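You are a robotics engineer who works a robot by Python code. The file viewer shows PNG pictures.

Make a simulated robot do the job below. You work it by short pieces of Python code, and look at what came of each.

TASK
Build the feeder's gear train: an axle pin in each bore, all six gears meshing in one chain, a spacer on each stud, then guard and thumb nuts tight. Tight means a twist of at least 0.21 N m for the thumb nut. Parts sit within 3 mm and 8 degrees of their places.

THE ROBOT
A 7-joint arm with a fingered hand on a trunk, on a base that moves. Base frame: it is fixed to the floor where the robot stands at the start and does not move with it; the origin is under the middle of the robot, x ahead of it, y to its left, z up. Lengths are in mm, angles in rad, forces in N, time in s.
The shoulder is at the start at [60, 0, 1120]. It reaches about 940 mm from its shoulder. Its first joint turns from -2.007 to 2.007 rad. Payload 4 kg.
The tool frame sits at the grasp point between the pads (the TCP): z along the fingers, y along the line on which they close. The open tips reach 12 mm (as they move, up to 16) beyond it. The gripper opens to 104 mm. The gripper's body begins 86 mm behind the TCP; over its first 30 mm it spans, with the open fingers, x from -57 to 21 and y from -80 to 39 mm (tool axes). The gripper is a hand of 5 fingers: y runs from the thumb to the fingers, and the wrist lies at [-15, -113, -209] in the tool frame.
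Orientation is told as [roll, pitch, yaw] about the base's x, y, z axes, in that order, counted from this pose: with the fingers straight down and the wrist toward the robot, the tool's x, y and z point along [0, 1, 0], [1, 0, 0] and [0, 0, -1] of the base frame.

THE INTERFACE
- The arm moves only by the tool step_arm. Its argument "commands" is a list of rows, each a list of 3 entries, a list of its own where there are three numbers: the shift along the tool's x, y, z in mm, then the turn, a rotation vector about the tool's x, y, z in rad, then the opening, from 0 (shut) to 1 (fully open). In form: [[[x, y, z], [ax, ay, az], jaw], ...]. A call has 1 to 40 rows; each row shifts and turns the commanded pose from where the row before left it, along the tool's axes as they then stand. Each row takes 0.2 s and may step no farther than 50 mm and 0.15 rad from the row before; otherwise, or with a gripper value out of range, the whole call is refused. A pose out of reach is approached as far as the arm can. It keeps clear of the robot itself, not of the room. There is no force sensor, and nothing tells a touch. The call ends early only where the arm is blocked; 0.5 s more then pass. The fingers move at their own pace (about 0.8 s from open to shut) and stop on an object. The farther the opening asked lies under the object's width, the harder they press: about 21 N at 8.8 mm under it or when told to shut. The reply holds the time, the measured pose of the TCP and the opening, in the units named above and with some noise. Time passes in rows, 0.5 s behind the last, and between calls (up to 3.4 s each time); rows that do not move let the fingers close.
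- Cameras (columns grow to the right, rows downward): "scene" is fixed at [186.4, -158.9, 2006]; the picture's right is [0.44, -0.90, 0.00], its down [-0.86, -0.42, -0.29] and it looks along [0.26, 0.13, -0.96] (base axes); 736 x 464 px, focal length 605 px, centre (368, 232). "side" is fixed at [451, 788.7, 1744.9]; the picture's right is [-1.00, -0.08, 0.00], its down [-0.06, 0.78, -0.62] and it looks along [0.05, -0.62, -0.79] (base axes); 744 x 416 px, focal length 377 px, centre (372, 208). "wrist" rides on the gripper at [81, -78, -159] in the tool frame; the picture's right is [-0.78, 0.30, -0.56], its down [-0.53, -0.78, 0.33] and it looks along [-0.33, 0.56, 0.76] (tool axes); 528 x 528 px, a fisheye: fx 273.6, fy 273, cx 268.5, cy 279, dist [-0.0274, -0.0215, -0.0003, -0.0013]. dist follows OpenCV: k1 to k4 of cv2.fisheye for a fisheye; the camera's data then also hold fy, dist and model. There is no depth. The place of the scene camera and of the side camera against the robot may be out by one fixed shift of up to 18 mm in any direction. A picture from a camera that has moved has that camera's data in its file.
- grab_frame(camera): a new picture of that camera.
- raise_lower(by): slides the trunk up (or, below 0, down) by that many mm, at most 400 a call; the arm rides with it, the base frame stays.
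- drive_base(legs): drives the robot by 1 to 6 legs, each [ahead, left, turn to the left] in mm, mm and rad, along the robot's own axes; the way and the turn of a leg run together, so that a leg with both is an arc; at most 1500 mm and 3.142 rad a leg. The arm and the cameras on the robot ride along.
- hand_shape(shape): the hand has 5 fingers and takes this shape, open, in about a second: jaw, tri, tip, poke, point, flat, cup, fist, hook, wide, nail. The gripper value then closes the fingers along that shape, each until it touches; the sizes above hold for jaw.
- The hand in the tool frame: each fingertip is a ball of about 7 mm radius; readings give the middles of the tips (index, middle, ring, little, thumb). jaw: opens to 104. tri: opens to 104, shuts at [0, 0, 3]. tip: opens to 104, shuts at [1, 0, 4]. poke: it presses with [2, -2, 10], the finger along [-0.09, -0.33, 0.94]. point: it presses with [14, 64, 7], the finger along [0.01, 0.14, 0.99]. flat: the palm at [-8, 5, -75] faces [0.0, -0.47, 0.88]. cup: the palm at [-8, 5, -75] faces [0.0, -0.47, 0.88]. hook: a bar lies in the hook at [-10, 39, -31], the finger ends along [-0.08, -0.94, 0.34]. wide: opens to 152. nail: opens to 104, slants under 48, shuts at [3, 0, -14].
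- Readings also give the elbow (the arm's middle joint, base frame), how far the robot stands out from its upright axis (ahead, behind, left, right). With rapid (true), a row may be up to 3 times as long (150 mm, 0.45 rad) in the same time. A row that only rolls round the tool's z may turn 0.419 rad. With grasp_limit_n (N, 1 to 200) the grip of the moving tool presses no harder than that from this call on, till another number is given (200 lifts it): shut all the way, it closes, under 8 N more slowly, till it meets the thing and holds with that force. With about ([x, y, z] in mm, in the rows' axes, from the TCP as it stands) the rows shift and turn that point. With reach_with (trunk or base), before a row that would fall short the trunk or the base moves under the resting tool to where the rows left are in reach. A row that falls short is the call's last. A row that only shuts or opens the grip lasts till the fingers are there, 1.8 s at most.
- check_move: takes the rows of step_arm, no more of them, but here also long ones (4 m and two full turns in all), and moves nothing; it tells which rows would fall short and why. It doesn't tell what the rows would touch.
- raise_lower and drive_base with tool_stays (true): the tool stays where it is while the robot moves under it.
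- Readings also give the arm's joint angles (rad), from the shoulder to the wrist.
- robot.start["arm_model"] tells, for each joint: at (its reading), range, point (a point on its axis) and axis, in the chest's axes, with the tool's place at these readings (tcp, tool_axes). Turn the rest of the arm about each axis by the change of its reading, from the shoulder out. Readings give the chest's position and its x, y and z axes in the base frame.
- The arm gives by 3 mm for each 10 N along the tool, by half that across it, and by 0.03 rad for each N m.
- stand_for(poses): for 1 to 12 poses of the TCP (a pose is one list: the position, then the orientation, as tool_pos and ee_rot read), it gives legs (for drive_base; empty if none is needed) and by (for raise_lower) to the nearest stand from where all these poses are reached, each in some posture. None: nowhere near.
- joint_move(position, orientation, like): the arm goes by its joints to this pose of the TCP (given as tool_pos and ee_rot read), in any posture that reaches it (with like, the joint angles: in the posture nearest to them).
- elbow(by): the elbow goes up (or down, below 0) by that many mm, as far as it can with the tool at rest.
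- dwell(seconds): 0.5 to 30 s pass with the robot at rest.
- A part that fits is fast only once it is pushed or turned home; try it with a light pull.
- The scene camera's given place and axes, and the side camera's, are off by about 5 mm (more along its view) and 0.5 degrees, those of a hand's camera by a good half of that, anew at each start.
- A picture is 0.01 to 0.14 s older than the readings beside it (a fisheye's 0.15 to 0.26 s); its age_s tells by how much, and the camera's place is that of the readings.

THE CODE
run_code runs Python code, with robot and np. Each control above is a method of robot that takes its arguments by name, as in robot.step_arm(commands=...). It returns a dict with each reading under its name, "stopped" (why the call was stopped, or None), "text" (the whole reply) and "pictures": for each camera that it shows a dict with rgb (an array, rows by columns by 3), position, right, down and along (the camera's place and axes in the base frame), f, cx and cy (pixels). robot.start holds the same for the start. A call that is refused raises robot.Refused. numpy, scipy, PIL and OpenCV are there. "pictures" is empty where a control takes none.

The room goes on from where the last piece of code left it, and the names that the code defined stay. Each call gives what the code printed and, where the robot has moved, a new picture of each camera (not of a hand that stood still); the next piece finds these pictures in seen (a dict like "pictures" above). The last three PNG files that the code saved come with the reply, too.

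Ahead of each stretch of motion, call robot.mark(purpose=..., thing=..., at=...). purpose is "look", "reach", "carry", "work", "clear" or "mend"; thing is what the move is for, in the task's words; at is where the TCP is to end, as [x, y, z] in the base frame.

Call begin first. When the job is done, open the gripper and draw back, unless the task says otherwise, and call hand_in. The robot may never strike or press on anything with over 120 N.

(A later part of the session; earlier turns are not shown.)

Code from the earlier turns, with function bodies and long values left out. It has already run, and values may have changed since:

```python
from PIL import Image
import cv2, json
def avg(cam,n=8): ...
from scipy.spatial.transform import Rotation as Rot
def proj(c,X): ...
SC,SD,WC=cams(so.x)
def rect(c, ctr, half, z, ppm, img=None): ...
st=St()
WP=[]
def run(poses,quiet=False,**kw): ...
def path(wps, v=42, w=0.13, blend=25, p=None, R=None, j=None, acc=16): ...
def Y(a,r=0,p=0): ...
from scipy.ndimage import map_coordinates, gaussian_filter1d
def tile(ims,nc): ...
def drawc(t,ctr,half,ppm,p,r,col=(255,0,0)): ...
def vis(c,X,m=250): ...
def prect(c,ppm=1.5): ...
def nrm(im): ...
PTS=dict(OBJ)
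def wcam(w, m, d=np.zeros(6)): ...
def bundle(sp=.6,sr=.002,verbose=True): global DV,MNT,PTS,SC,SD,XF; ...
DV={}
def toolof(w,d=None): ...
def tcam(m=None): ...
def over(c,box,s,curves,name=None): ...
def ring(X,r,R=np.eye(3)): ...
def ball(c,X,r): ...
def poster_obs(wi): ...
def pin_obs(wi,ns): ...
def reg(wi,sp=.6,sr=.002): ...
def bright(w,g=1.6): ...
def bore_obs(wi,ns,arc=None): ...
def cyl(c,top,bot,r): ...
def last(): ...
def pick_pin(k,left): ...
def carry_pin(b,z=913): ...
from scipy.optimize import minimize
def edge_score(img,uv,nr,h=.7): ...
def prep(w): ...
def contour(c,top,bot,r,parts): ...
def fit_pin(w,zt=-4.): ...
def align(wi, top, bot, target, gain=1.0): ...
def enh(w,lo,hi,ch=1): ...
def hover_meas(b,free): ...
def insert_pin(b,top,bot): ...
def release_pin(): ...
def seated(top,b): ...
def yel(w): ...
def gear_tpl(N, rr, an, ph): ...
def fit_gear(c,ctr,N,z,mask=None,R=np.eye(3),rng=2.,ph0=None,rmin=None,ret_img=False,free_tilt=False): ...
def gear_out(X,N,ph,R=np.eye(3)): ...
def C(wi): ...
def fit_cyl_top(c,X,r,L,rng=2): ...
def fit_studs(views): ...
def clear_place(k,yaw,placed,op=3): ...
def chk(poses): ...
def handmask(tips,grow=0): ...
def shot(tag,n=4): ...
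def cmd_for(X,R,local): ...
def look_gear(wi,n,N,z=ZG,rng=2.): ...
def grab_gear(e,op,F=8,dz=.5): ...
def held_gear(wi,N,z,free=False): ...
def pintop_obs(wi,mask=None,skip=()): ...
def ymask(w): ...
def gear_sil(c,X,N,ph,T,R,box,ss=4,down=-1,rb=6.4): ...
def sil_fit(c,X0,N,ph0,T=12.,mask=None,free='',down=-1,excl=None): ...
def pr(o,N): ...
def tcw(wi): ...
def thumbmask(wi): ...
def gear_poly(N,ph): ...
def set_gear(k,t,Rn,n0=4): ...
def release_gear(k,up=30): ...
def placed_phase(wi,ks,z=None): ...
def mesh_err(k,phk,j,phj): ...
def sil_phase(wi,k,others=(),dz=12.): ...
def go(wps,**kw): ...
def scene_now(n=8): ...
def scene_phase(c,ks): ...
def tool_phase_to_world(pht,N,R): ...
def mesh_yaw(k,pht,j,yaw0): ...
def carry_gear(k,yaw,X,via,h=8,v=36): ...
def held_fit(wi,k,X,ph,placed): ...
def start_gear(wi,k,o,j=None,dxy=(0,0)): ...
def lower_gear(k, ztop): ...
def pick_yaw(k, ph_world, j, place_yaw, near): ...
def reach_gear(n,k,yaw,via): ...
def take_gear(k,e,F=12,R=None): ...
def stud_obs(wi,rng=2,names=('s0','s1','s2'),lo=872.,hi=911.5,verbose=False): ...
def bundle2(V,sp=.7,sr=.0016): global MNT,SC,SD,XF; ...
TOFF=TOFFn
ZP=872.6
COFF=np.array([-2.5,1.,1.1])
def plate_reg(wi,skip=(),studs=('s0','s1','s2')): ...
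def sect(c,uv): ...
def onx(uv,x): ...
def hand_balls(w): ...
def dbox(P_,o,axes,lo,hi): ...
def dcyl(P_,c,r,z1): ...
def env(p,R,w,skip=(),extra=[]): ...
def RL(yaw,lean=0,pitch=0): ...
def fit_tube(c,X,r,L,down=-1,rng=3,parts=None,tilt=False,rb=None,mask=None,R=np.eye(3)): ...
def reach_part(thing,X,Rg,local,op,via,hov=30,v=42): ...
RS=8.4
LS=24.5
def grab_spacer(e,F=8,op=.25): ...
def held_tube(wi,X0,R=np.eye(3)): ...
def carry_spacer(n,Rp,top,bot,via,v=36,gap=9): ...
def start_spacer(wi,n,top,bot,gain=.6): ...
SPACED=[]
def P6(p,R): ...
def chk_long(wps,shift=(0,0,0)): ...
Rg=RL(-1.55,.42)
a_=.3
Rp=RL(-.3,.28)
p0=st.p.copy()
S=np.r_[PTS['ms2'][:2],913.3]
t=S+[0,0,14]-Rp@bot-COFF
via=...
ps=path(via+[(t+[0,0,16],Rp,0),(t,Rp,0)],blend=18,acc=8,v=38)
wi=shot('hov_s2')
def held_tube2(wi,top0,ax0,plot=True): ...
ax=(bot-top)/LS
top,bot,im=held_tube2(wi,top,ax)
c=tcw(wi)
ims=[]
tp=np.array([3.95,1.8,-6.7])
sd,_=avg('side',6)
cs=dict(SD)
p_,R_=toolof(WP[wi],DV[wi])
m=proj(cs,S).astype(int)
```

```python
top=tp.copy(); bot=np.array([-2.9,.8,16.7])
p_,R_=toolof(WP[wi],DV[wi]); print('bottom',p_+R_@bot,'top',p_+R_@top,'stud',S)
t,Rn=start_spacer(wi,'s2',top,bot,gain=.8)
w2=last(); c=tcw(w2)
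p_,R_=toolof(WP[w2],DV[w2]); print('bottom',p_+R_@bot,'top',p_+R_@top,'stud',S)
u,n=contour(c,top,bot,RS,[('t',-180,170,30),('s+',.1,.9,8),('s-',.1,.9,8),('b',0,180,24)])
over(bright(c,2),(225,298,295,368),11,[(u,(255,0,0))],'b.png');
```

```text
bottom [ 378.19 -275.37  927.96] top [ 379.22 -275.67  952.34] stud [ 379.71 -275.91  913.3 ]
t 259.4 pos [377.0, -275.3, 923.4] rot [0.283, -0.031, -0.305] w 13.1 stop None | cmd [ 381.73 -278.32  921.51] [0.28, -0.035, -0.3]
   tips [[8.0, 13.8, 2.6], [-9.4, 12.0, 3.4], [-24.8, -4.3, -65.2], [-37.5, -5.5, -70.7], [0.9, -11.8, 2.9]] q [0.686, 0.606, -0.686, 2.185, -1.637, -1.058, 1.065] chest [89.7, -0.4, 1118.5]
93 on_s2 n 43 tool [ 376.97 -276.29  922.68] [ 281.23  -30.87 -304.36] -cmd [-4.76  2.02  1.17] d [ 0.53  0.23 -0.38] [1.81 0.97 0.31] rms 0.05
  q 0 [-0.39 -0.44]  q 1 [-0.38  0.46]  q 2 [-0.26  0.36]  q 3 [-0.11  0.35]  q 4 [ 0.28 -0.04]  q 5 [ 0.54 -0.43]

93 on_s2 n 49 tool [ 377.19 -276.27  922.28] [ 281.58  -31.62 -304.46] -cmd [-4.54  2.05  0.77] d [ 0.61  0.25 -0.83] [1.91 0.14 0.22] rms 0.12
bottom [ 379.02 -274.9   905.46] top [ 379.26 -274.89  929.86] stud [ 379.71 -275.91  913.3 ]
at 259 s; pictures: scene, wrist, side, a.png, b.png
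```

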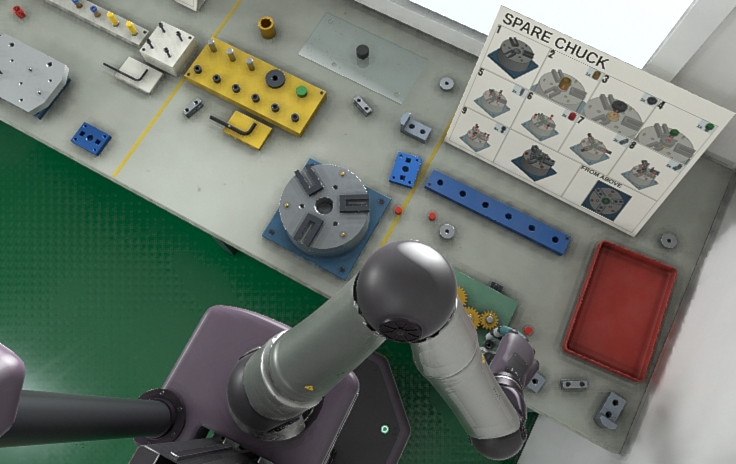

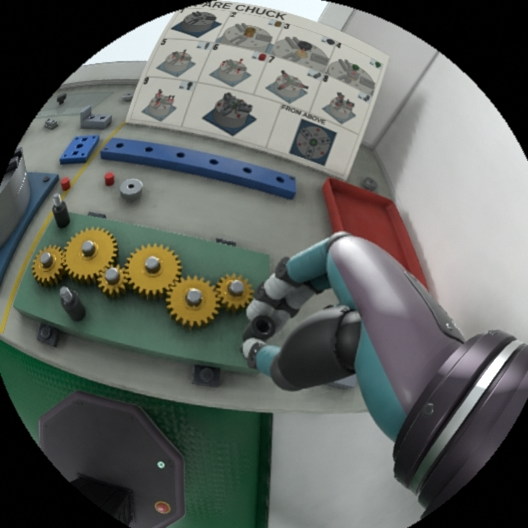

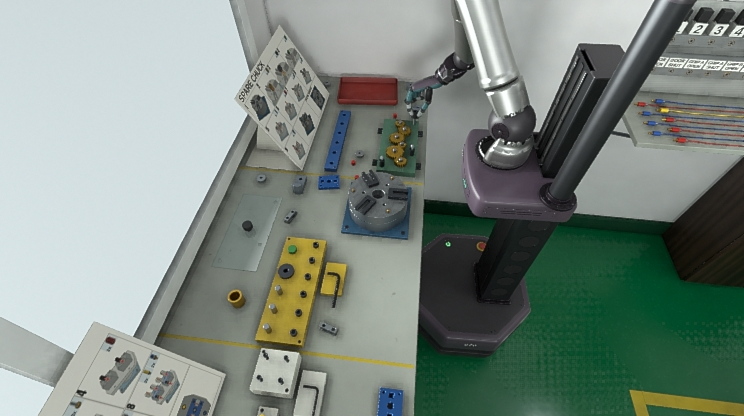

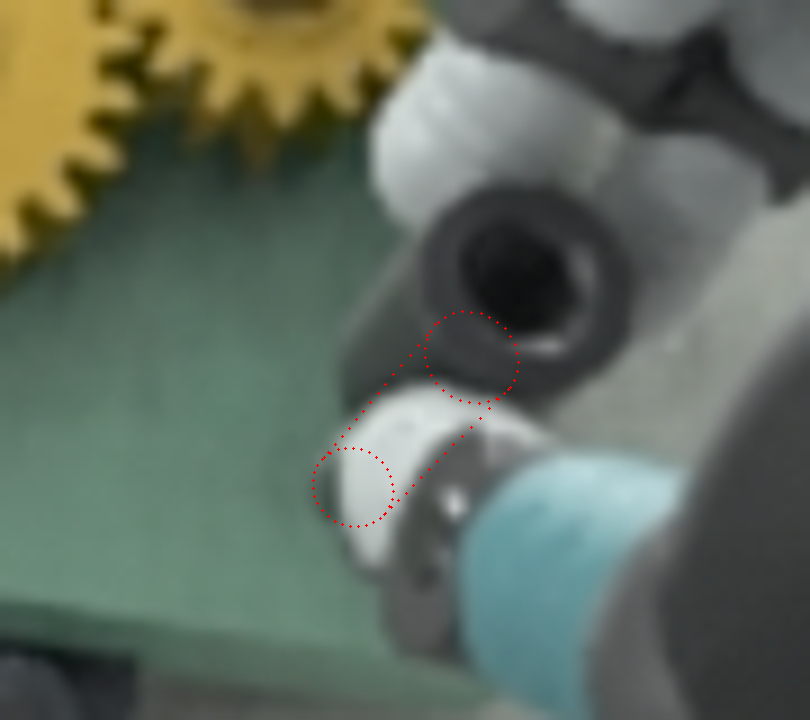

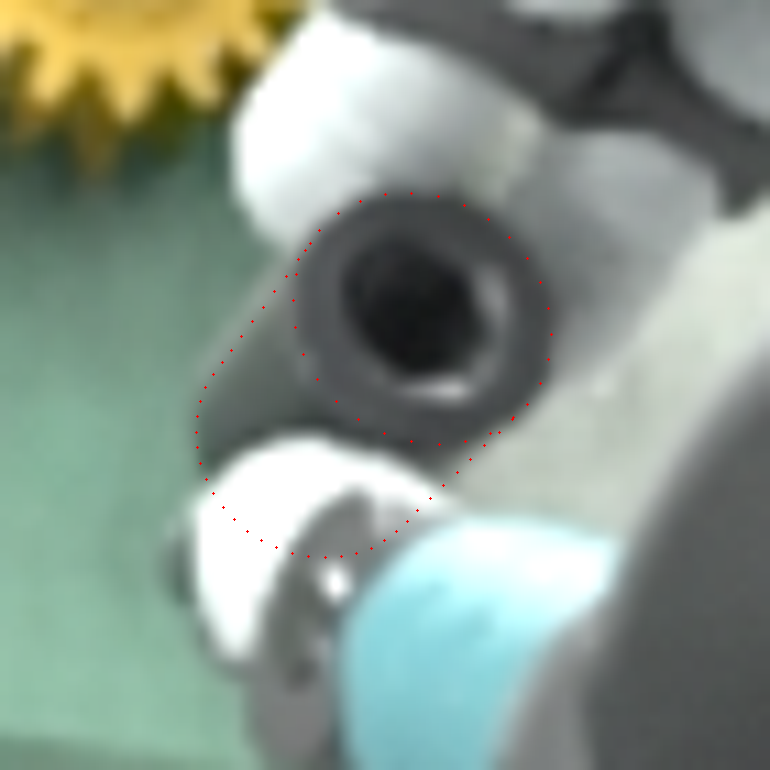

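```python
t=t+[.6,-.9,0]
run(path([(t+[0,0,.3],Rn,0)],v=10,acc=5,blend=2))
w2=shot('down_s2'); c=plate_reg(w2,studs=[])
S=np.r_[PTS['ms2'][:2],ZP]
a=over(bright(c,1.3),(190,270,320,400),7,[(cyl(c,S+[0,0,LS],S,RS),(255,0,0))],'a.png')
```

```text
t 260.9 pos [377.4, -276.8, 890.2] rot [0.283, -0.033, -0.304] w 14.3 stop None | cmd [ 382.33 -279.22  888.81] [0.28, -0.035, -0.3]
   tips [[8.0, 13.8, 2.6], [-9.0, 13.7, 2.1], [-24.8, -4.3, -65.2], [-37.5, -5.5, -70.7], [-0.2, -11.7, 2.0]] q [0.726, 0.71, -0.635, 2.176, -1.539, -1.066, 0.963] chest [89.8, -0.4, 1118.5]
94 down_s2 n 37 tool [ 377.78 -276.4   890.09] [ 282.33  -34.03 -304.77] -cmd [-4.55  2.82  1.29] d [ 0.38 -0.16  0.51] [-1.42 -2.74 -0.33] rms 0.04
  q 0 [-0.15 -0.57]  q 1 [-0.69  0.35]  q 2 [-0.35  0.45]  q 3 [-0.25  0.62]  q 4 [-0.01  0.41]  q 5 [0.28 1.22]

94 down_s2 n 43 tool [ 377.68 -277.12  890.8 ] [ 282.42  -32.23 -303.05] -cmd [-4.65  2.09  1.99] d [ 0.47 -1.11  1.37] [-0.79 -1.05  1.4 ] rms 0.14
at 261 s; pictures: scene, wrist, side, a.png
```

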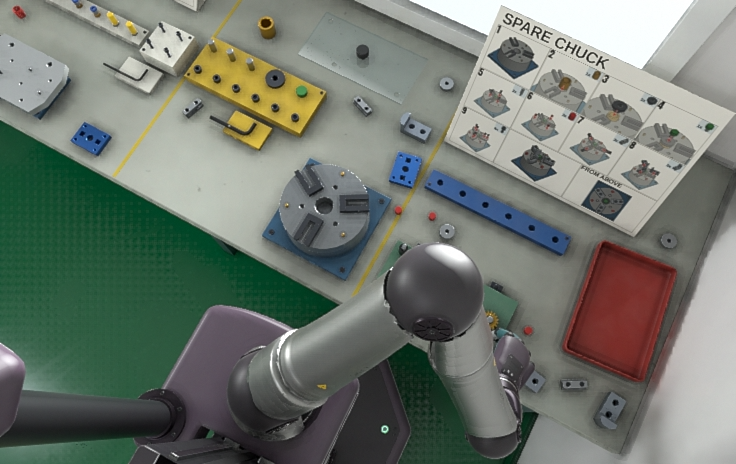

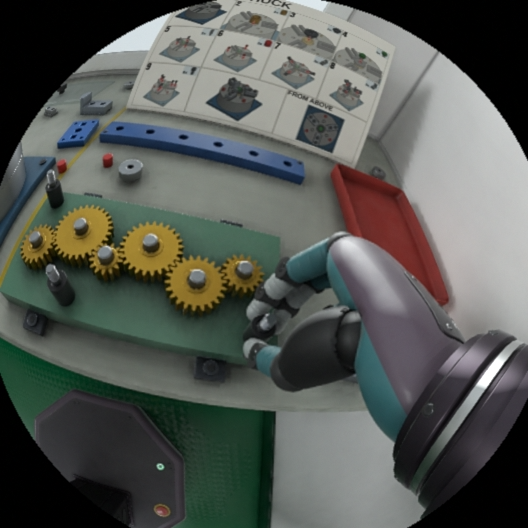

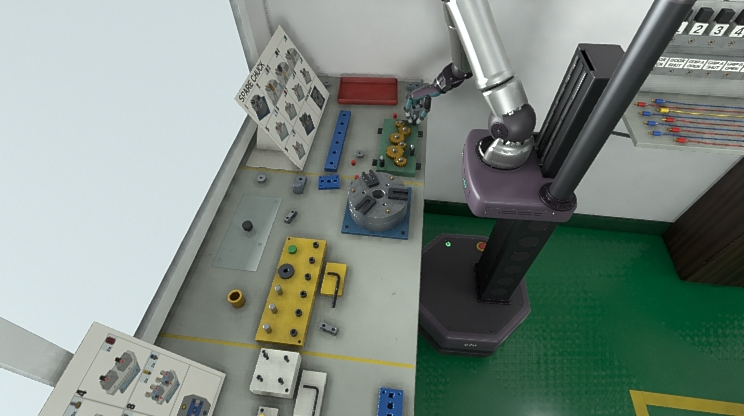

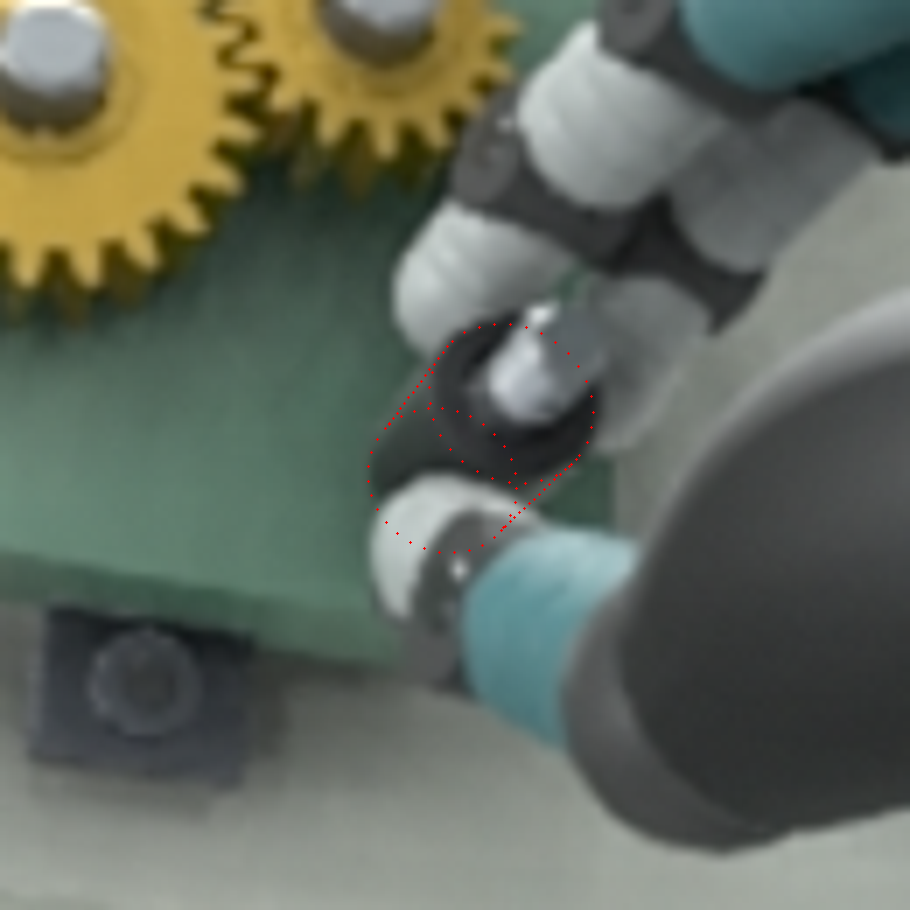

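```python
SPACED.append('s2'); p0=st.p.copy()
K=np.r_[PTS['knob'][:2],878.5]; print(K)
Rg=Y(.25); gk=K+[0,0,-4]-Rg@np.array([0,.5,0])-COFF
robot.mark(purpose='clear',thing='spacer',at=[float(p0[0]),float(p0[1]),935.])
run([(p0,st.R,.26),(p0,st.R,.26)],quiet=True)
robot.mark(purpose='reach',thing='guard',at=[float(x) for x in gk])
wps=[(p0+[0,-6,50],st.R,.26),((440,-225,985),RL(-.2,.2),.3),((640,20,1000),Y(.1),.36),((800,180,975),Rg,.38),(gk+[0,0,60],Rg,.38),(gk+[0,0,34],Rg,.38)]
ps=path(wps,v=44,acc=12,blend=18); print([env(p+COFF,R,39,skip=('sp0','sp1'))[0] for p,R,j in ps])
go(wps,v=44,acc=12,blend=18)
wi=shot('hov_knob',6); c=C(wi)
Image.fromarray(rect(c,K,150,855,3,img=bright(c,1.3)['rgb'])).save('a.png')
```

```text
[843.38 206.39 878.5 ]
[np.float64(37.5), np.float64(60.4), np.float64(87.0), np.float64(107.4), np.float64(122.4), np.float64(124.8), np.float64(127.1), np.float64(129.4), np.float64(130.1), np.float64(113.7), np.float64(103.4), np.float64(103.9), np.float64(92.0), np.float64(85.2), np.float64(88.0), np.float64(98.9), np.float64(92.6), np.float64(71.4), np.float64(49.6), np.float64(31.4), np.float64(21.1)]
t 267.9 pos [841.7, 207.1, 908.1] rot [0.0, -0.002, 0.245] w 35.9 stop None | cmd [845.4  205.27 907.4 ] [0.0, 0.0, 0.25]
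   tips [[9.1, 26.6, 3.9], [-7.7, 25.8, 4.0], [-25.6, -6.6, -56.2], [-36.0, -8.1, -62.2], [0.1, -27.1, 2.6]] q [-0.565, 1.129, -0.616, 1.051, -2.199, -0.52, 2.641] chest [91.6, 0.5, 1119.5]
95 hov_knob unregistered; tool [841.86 206.51 908.84] [ -0.34  -1.41 243.59] -cmd [-3.53  1.24  1.44]
at 268 s; pictures: scene, wrist, side, a.png
```

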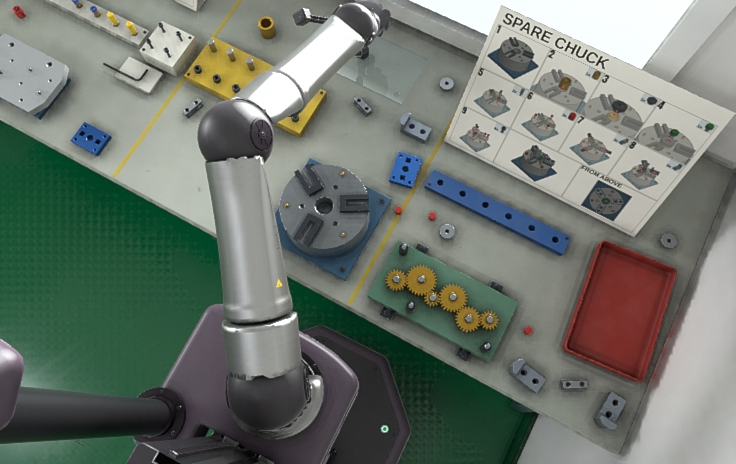

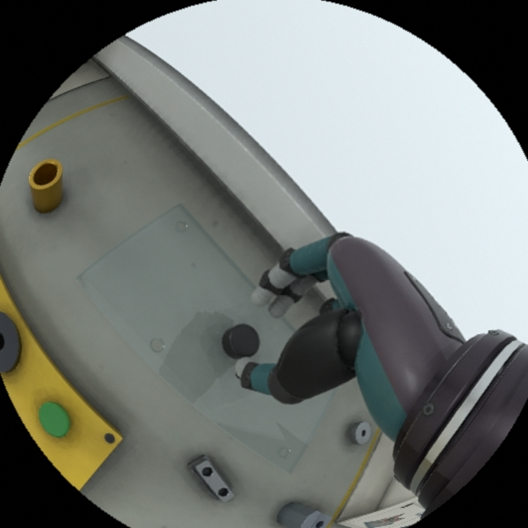

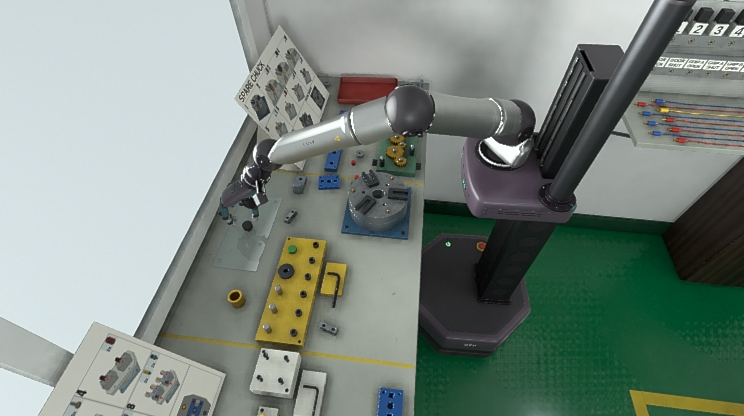

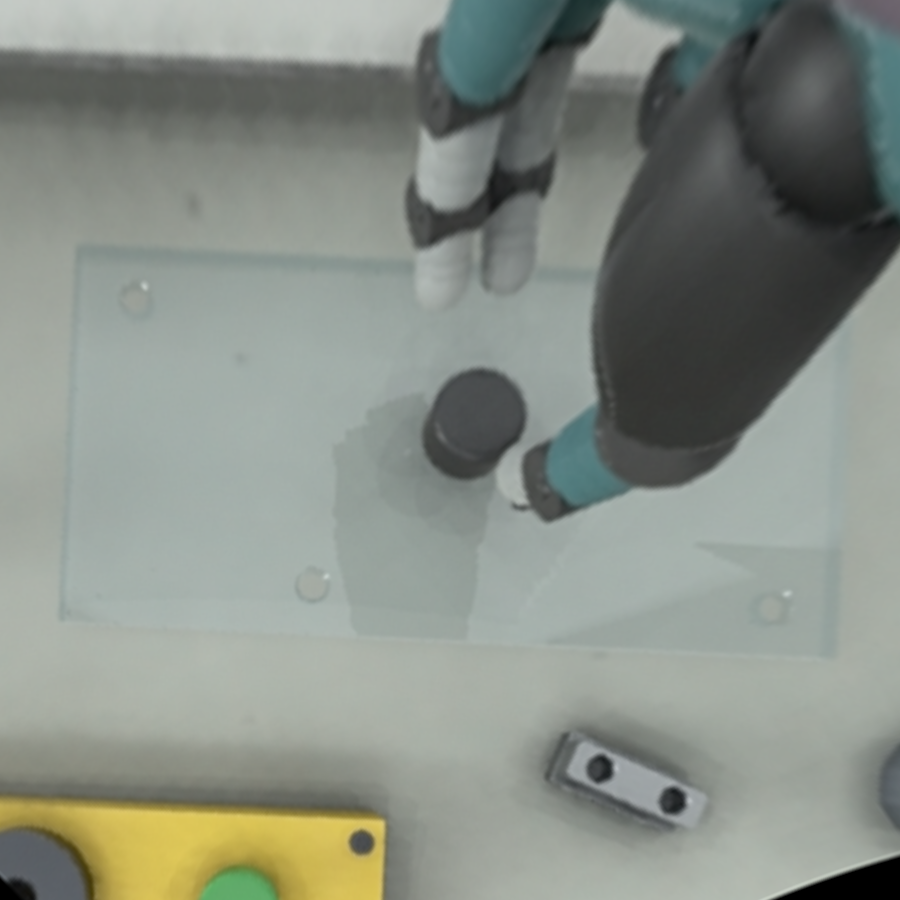

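```python
c=C(wi); img=prep(c)
def circ_fit(c,img,X,r,rng=2,fr=True):
    th=np.linspace(0,2*np.pi,36,endpoint=False); n3=np.c_[np.cos(th),np.sin(th),0*th]
    def cont(x):
        P_=np.array(X)+[x[0],x[1],0]+(r+(x[2] if fr else 0))*n3; u=proj(c,P_); v=proj(c,P_+.1*n3)-u; return u,v/np.linalg.norm(v,axis=1)[:,None]
    f=lambda x:-edge_score(img,*cont(x)).mean()
    g=min((f([a,b,0]),a,b) for a in np.arange(-rng,rng+.1,.5) for b in np.arange(-rng,rng+.1,.5)); x0=np.array([g[1],g[2],0])
    s=minimize(f,x0,method='Nelder-Mead',options=dict(xatol=.02,fatol=1e-4,initial_simplex=x0+np.vstack([np.zeros(3),np.eye(3)*.3])))
    return np.array(X)+[s.x[0],s.x[1],0],r+s.x[2],-s.fun
ims=[];GH=[]
for X in [(894,311.4,855),(798.7,252.4,855),(791,99.1,855)]:
    h,r,sc=circ_fit(c,img,X,5.3); print(h,r,sc); GH.append(h)
    R_=rect(c,h,15,855,14,img=c['f32']); R_=np.clip((R_-R_.mean())*5+128,0,255).astype(np.uint8); cv2.circle(R_,(210,210),int(r*14),(255,0,0),1); ims.append(R_)
kt,kb,im=fit_tube(c,K,12,12.5,rng=3); print(kt)
h,r,sc=circ_fit(c,img,kt,12);print(h,r)
Image.fromarray(np.hstack(ims)).save('a.png'); Image.fromarray(im).save('b.png')
p_,R_=toolof(WP[wi],DV[wi]); print('in tool',R_.T@(kt-p_))
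```

```text
[893.86 312.3  855.  ] 4.961633235987603 3.36083699605207
[797.56 253.14 855.  ] 5.238522359625059 3.654216431712947
[790.21  97.77 855.  ] 5.121205259242787 3.3472933058264447
[840.67 204.92 878.5 ]
[843.58 204.1  878.5 ] 13.826668851007591
in tool [-1.24 -1.59 30.34]
at 268 s; pictures: a.png, b.png
```

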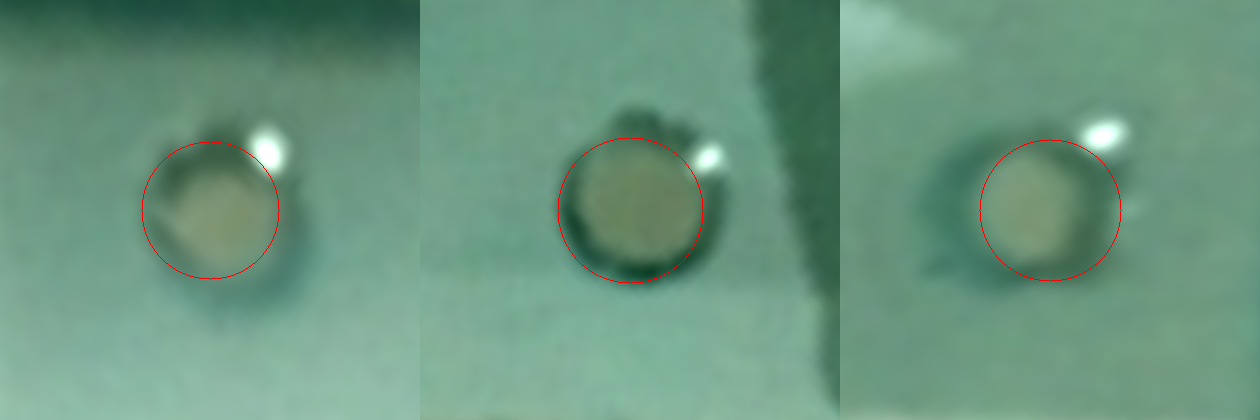

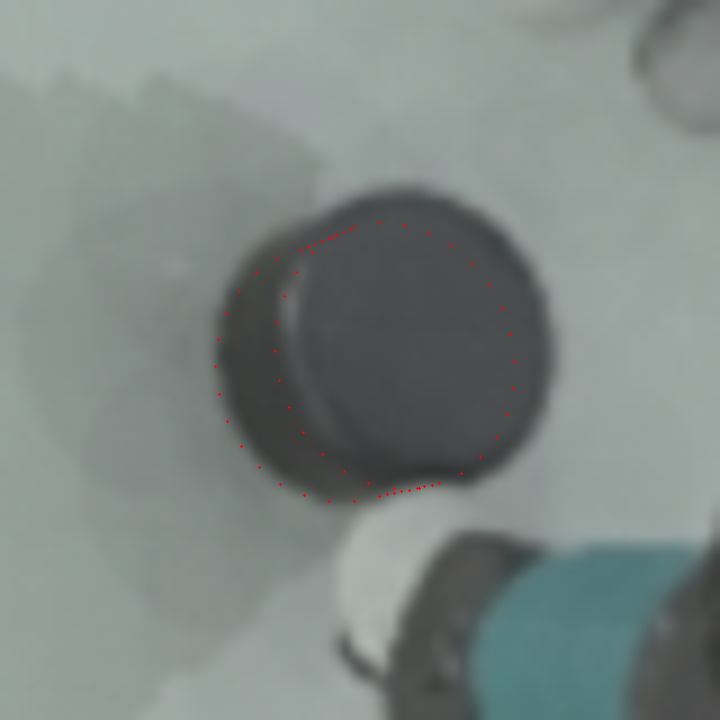

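```python
kt,kb,im=fit_tube(c,h,13.85,12,rng=2); print(kt)
Image.fromarray(im).save('b.png')
def line_pts(a,b,n,lo=.04,hi=.96): s=np.linspace(lo,hi,n)[:,None]; return np.array(a)*(1-s)+np.array(b)*s
# guard outline: top face at 855
def gcorn(x):
    Q=Rot.from_euler('z',x[2]).as_matrix(); return np.array([x[0],x[1],855])+np.array([[x[3],x[4],0],[-x[3],x[4],0],[-x[3],-x[4],0],[x[3],-x[4],0]])@Q.T
x=np.array([843.3,204.3,-.049,62,128.5]); C4=gcorn(x); print(C4)
R_=rect(c,[843.4,204.3],140,855,5,img=c['f32']); R_=np.clip((R_-R_[300:1000,100:600].mean())*3.5+128,0,255).astype(np.uint8)
for i in range(4):
    for P_ in line_pts(C4[i],C4[(i+1)%4],14,0,1): cv2.circle(R_,(int(700-(P_[1]-204.3)*5),int(700-(P_[0]-843.4)*5)),1,(255,0,0),-1)
Image.fromarray(R_[300:1100]).save('a.png')
p_,R_=toolof(WP[wi],DV[wi]); print('in tool',R_.T@(kt-p_))
```

```text
[843.44 204.34 878.5 ]
[[911.52 329.61 855.  ]
 [787.67 335.68 855.  ]
 [775.08  78.99 855.  ]
 [898.93  72.92 855.  ]]
in tool [-2.47  0.96 30.34]
at 268 s; pictures: b.png, a.png
```

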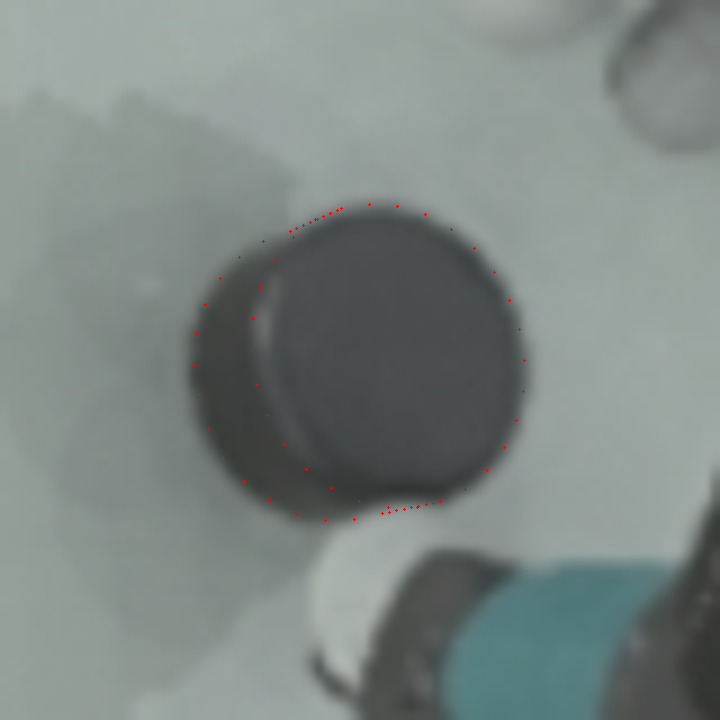

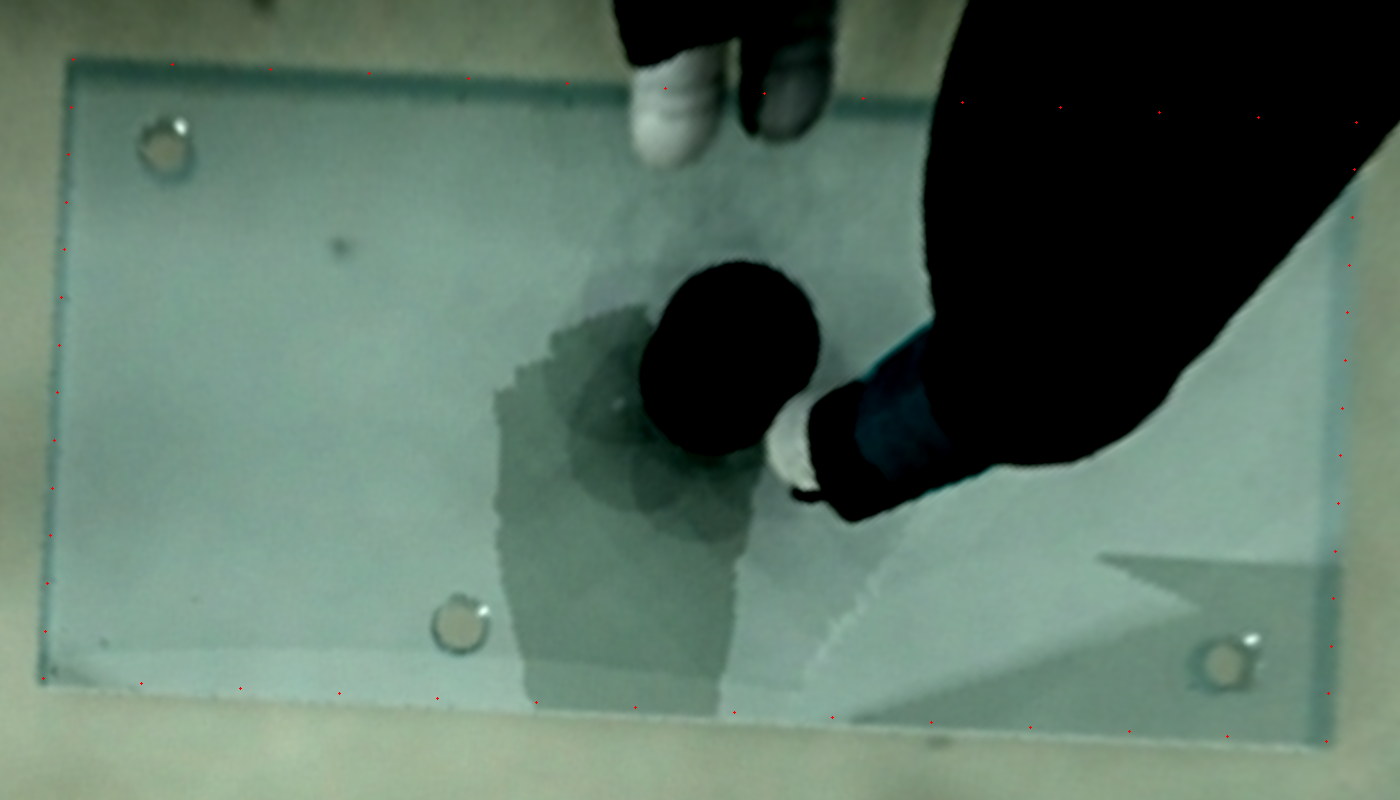

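```python
e=R_@(R_.T@(kt-p_)-np.array([-.2,.6,-3.8]));print(e)
t=st.p+e
robot.mark(purpose='reach',thing='guard',at=[float(x) for x in t+COFF])
ps=path([(t+[0,0,18],None,.39),(t,None,.39)],v=11,acc=6,blend=4)
run(ps+[(t,st.R,.3),(t,st.R,0),(t,st.R,0),(t,st.R,0)],grasp_limit_n=16)
wi=shot('grip_knob',6); c=C(wi)
Image.fromarray(rect(c,K,150,857,3,img=bright(c,1.3)['rgb'])).save('a.png')
k2,kb,im=fit_tube(c,kt,13.85,12,rng=2); print(k2); Image.fromarray(im).save('b.png')
p_,R_=toolof(WP[wi],DV[wi]); print('in tool',R_.T@(k2-p_))
```

```text
[  0.95  -2.12 -34.14]
t 271.5 pos [842.3, 204.3, 874.1] rot [0.0, -0.002, 0.245] w 20.9 stop None | cmd [846.35 203.15 873.26] [0.0, 0.0, 0.25]
   tips [[8.9, 14.3, 4.1], [-9.1, 14.2, 2.1], [-24.2, -7.4, -62.7], [-35.4, -7.4, -69.5], [0.1, -21.6, 3.2]] q [-0.538, 1.178, -0.56, 1.042, -2.187, -0.459, 2.609] chest [92.1, 2.5, 1119.2]
96 grip_knob unregistered; tool [842.55 203.8  873.12] [ -1.56   0.02 242.94] -cmd [-3.79  0.65 -0.14]
[840.59 203.91 878.5 ]
in tool [ 0.57 -1.87 -5.38]
at 272 s; pictures: scene, wrist, side, a.png, b.png
```

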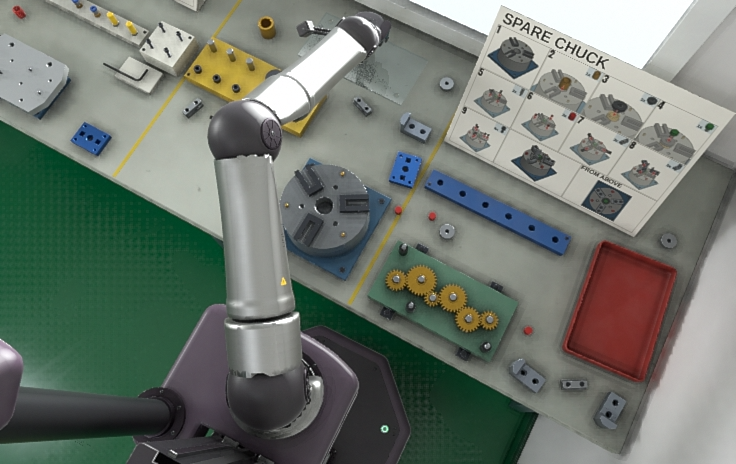

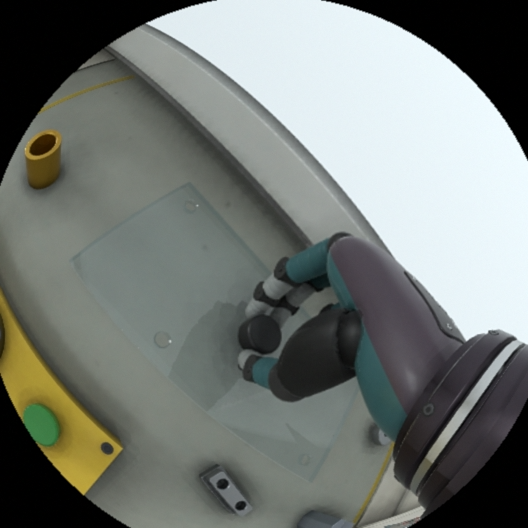

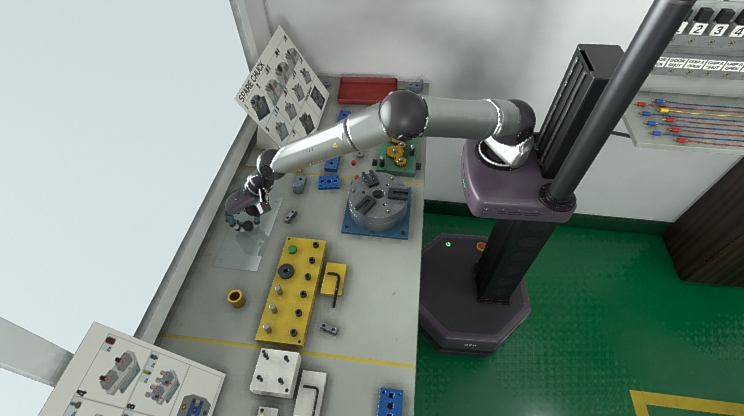

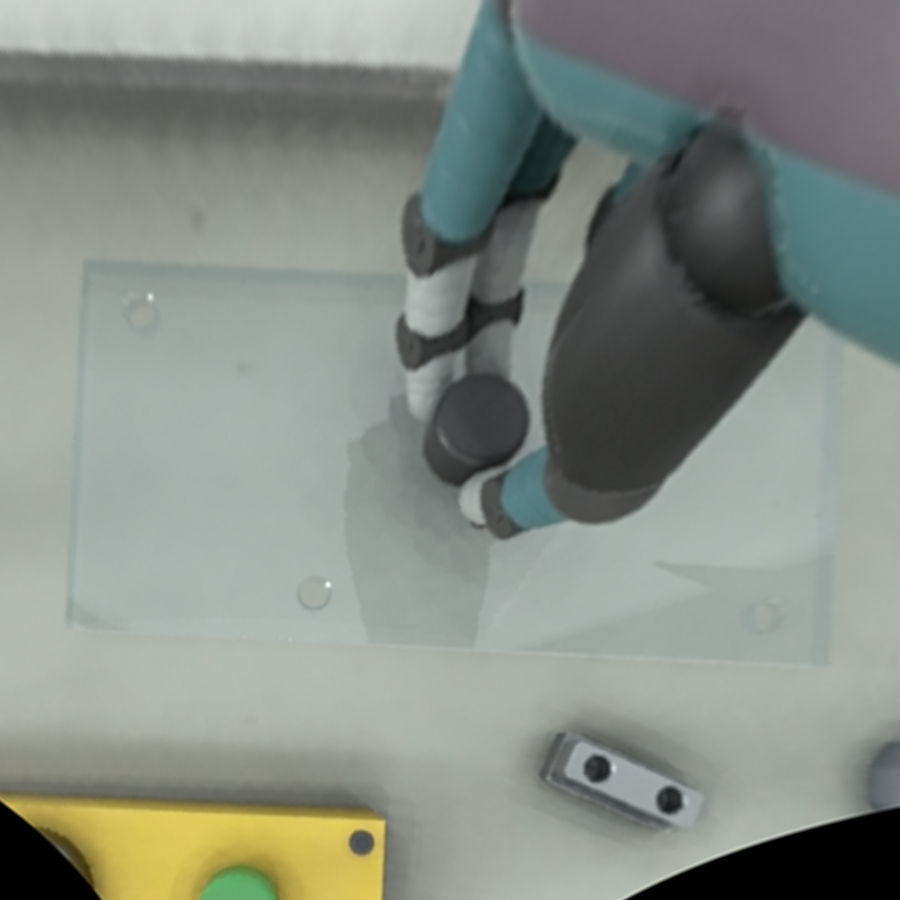

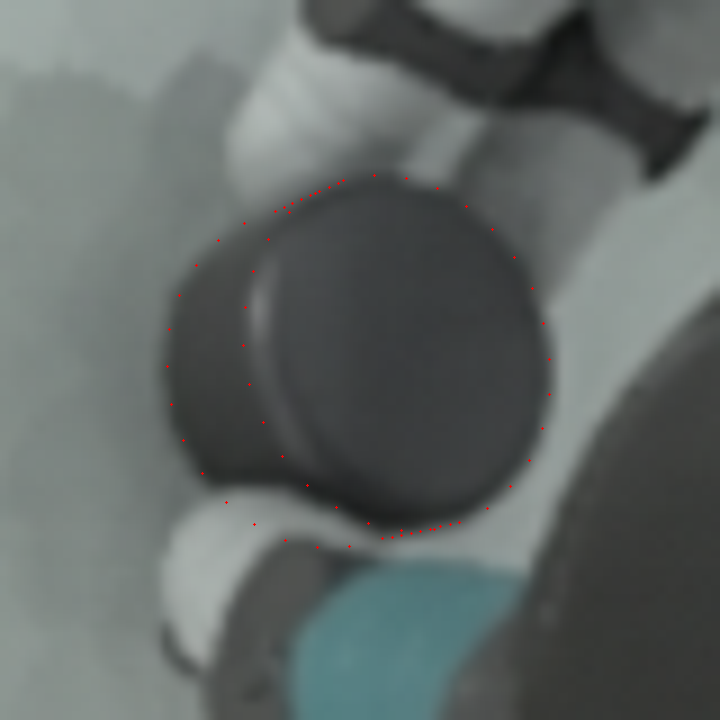

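```python
GW=wi
Kt=np.array([430.6,-170.5])
p0=st.p.copy()
wps=[(p0+[-4,0,30],None,0),((790,200,985),None,0),((640,120,1000),None,0),((520,-80,995),None,0),((436,-170,975),None,0),((436,-170,945),None,0),((436,-170,918),None,0)]
ps=path(wps,v=36,acc=6,blend=22); print(len(ps)); chk(ps)
robot.mark(purpose='carry',thing='guard',at=[433.,-171.,920.])
run(path([(p0+[-3,0,26],None,0)],v=7,acc=3))
wi=shot('lift_guard',6); c=C(wi)
Image.fromarray(rect(c,K,150,857+26,3,img=bright(c,1.3)['rgb'])).save('a.png')
```

```text
25
every row is in reach
fingertips at the last pose, as now bent (base frame): [[443.0, -156.0, 915.0], [447.0, -173.0, 916.0], [431.0, -193.0, 982.0], [434.0, -204.0, 988.0], [411.0, -173.0, 916.0]]
t 273.1 pos [838.7, 205.2, 899.5] rot [0.0, -0.002, 0.245] w 18.2 stop None | cmd [843.35 203.15 899.26] [0.0, 0.0, 0.25]
   tips [[8.9, 14.3, 4.1], [-8.7, 15.1, 4.1], [-24.7, -4.4, -64.8], [-37.2, -6.1, -69.6], [0.1, -21.6, 3.2]] q [-0.559, 1.134, -0.593, 1.065, -2.194, -0.494, 2.623] chest [92.3, 2.6, 1119.2]
97 lift_guard unregistered; tool [839.28 204.4  899.75] [ -1.3    0.76 243.81] -cmd [-4.07  1.24  0.48]
at 273 s; pictures: scene, wrist, side, a.png
```

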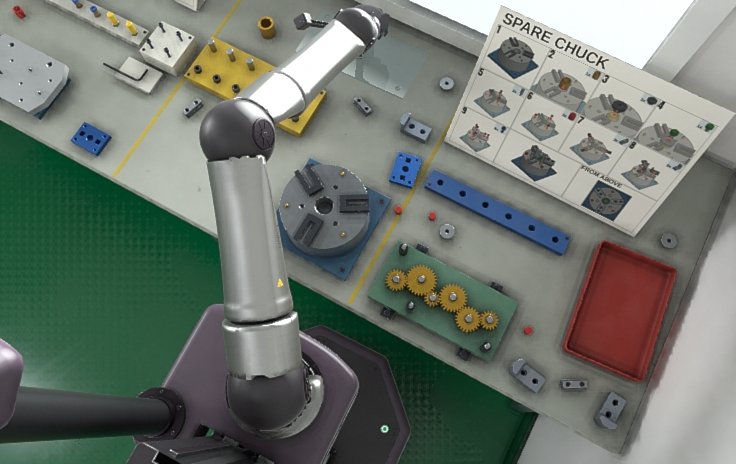

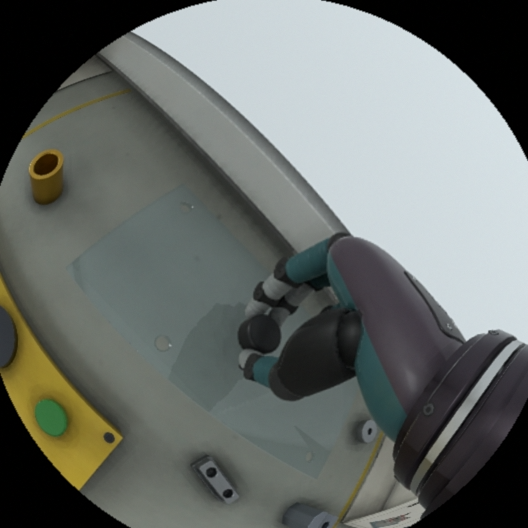

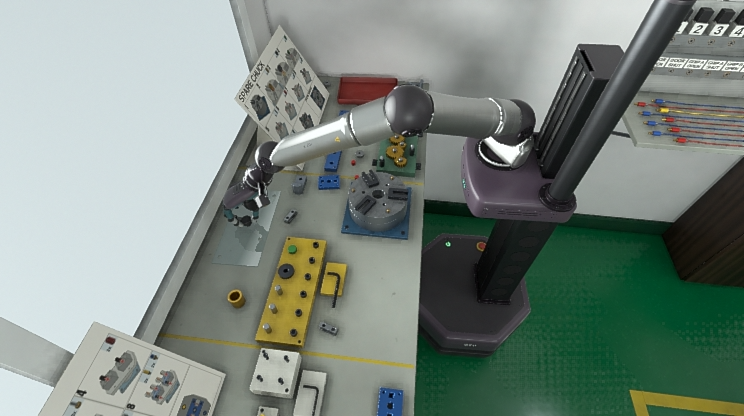

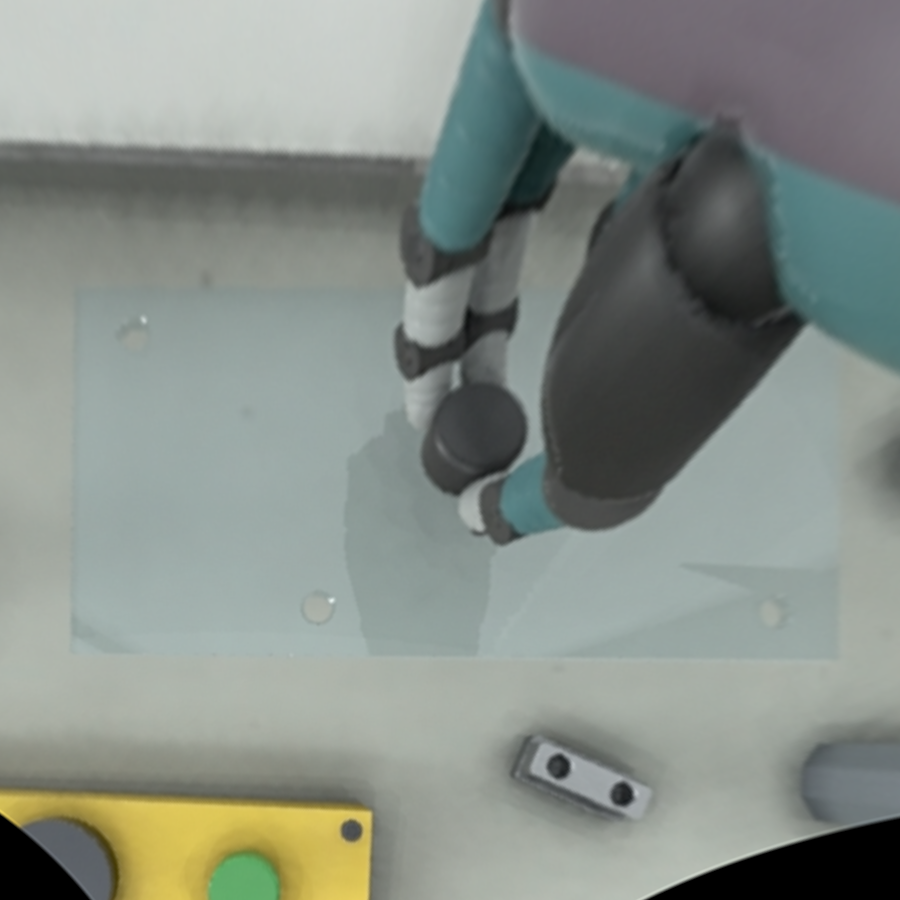

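```python
def tint(w,s=.6):
    f=w['f32'].astype(float)+6
    T=np.log((f[...,1]+f[...,2])/2)-np.log(f[...,0]); return cv2.GaussianBlur(T,(0,0),s)
GM=dict(hx=62.3,hy=128.5,cx=-.4,cy=-.3,th=6.,hr=4.8,H=None)
Q=Rot.from_euler('z',-.049).as_matrix()
GM['H']=np.array([Q.T@(np.array(h)-[843.44,204.34,0]) for h in [(893.7,311.5,0),(799.05,252.45,0),(790.6,98.7,0)]])
print(GM['H'])
def gcont(c,pg,Rg_,M=None):
    # returns pixels, outward (guard->clear) normals, labels ; frame z up, origin on top face
    M=M or GM; cam=Rg_.T@(c['position']-pg); X=[];N=[];L=[]
    for k,(n,h,tv,ht) in enumerate([((1,0),M['hx'],(0,1),M['hy']),((-1,0),M['hx'],(0,1),M['hy']),((0,1),M['hy'],(1,0),M['hx']),((0,-1),M['hy'],(1,0),M['hx'])]):
        n=np.r_[n,0.];tv=np.r_[tv,0.]; z=-M['th'] if cam@n>h else 0
        for s in np.linspace(-.95,.95,int(ht/3)): X.append(n*h+tv*ht*s+[M['cx'],M['cy'],z]);N.append(n);L.append(k)
    for k,h in enumerate(M['H']):
        d=cam-h;d[2]=0;a0=np.arctan2(d[1],d[0])
        for a in np.linspace(-1.0,1.0,9):
            n=np.array([np.cos(a0+a),np.sin(a0+a),0]); X.append(h+n*M['hr']+[0,0,-1]);N.append(-n);L.append(4+k)
            X.append(h-n*M['hr']+[0,0,-M['th']+1]);N.append(n);L.append(4+k)
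    X=np.array(X)@Rg_.T+pg;N=np.array(N)@Rg_.T
    u=proj(c,X); tn=np.cross(N,Rg_[:,2]); v=proj(c,X+.1*tn)-u; v/=np.linalg.norm(v,axis=1)[:,None]; nn=np.c_[v[:,1],-v[:,0]]
    nn*=np.sign(np.sum(nn*(proj(c,X+.1*N)-u),1))[:,None]
    return u,nn,np.array(L)
def samp(T,u): return map_coordinates(T,[u[:,1]-.5,u[:,0]-.5],order=1)
from scipy.ndimage import gaussian_filter
T95=tint(WP[95]); T97=tint(WP[97])
Image.fromarray(np.hstack([np.clip((T-0.02)*1500+60,0,255).astype(np.uint8) for T in (T95,T97)])).resize((1584,792),Image.BICUBIC).save('a.png')
```

```text
[[  44.95  109.49    0.  ]
 [ -46.69   45.88    0.  ]
 [ -47.6  -108.1     0.  ]]
at 273 s; pictures: a.png
```

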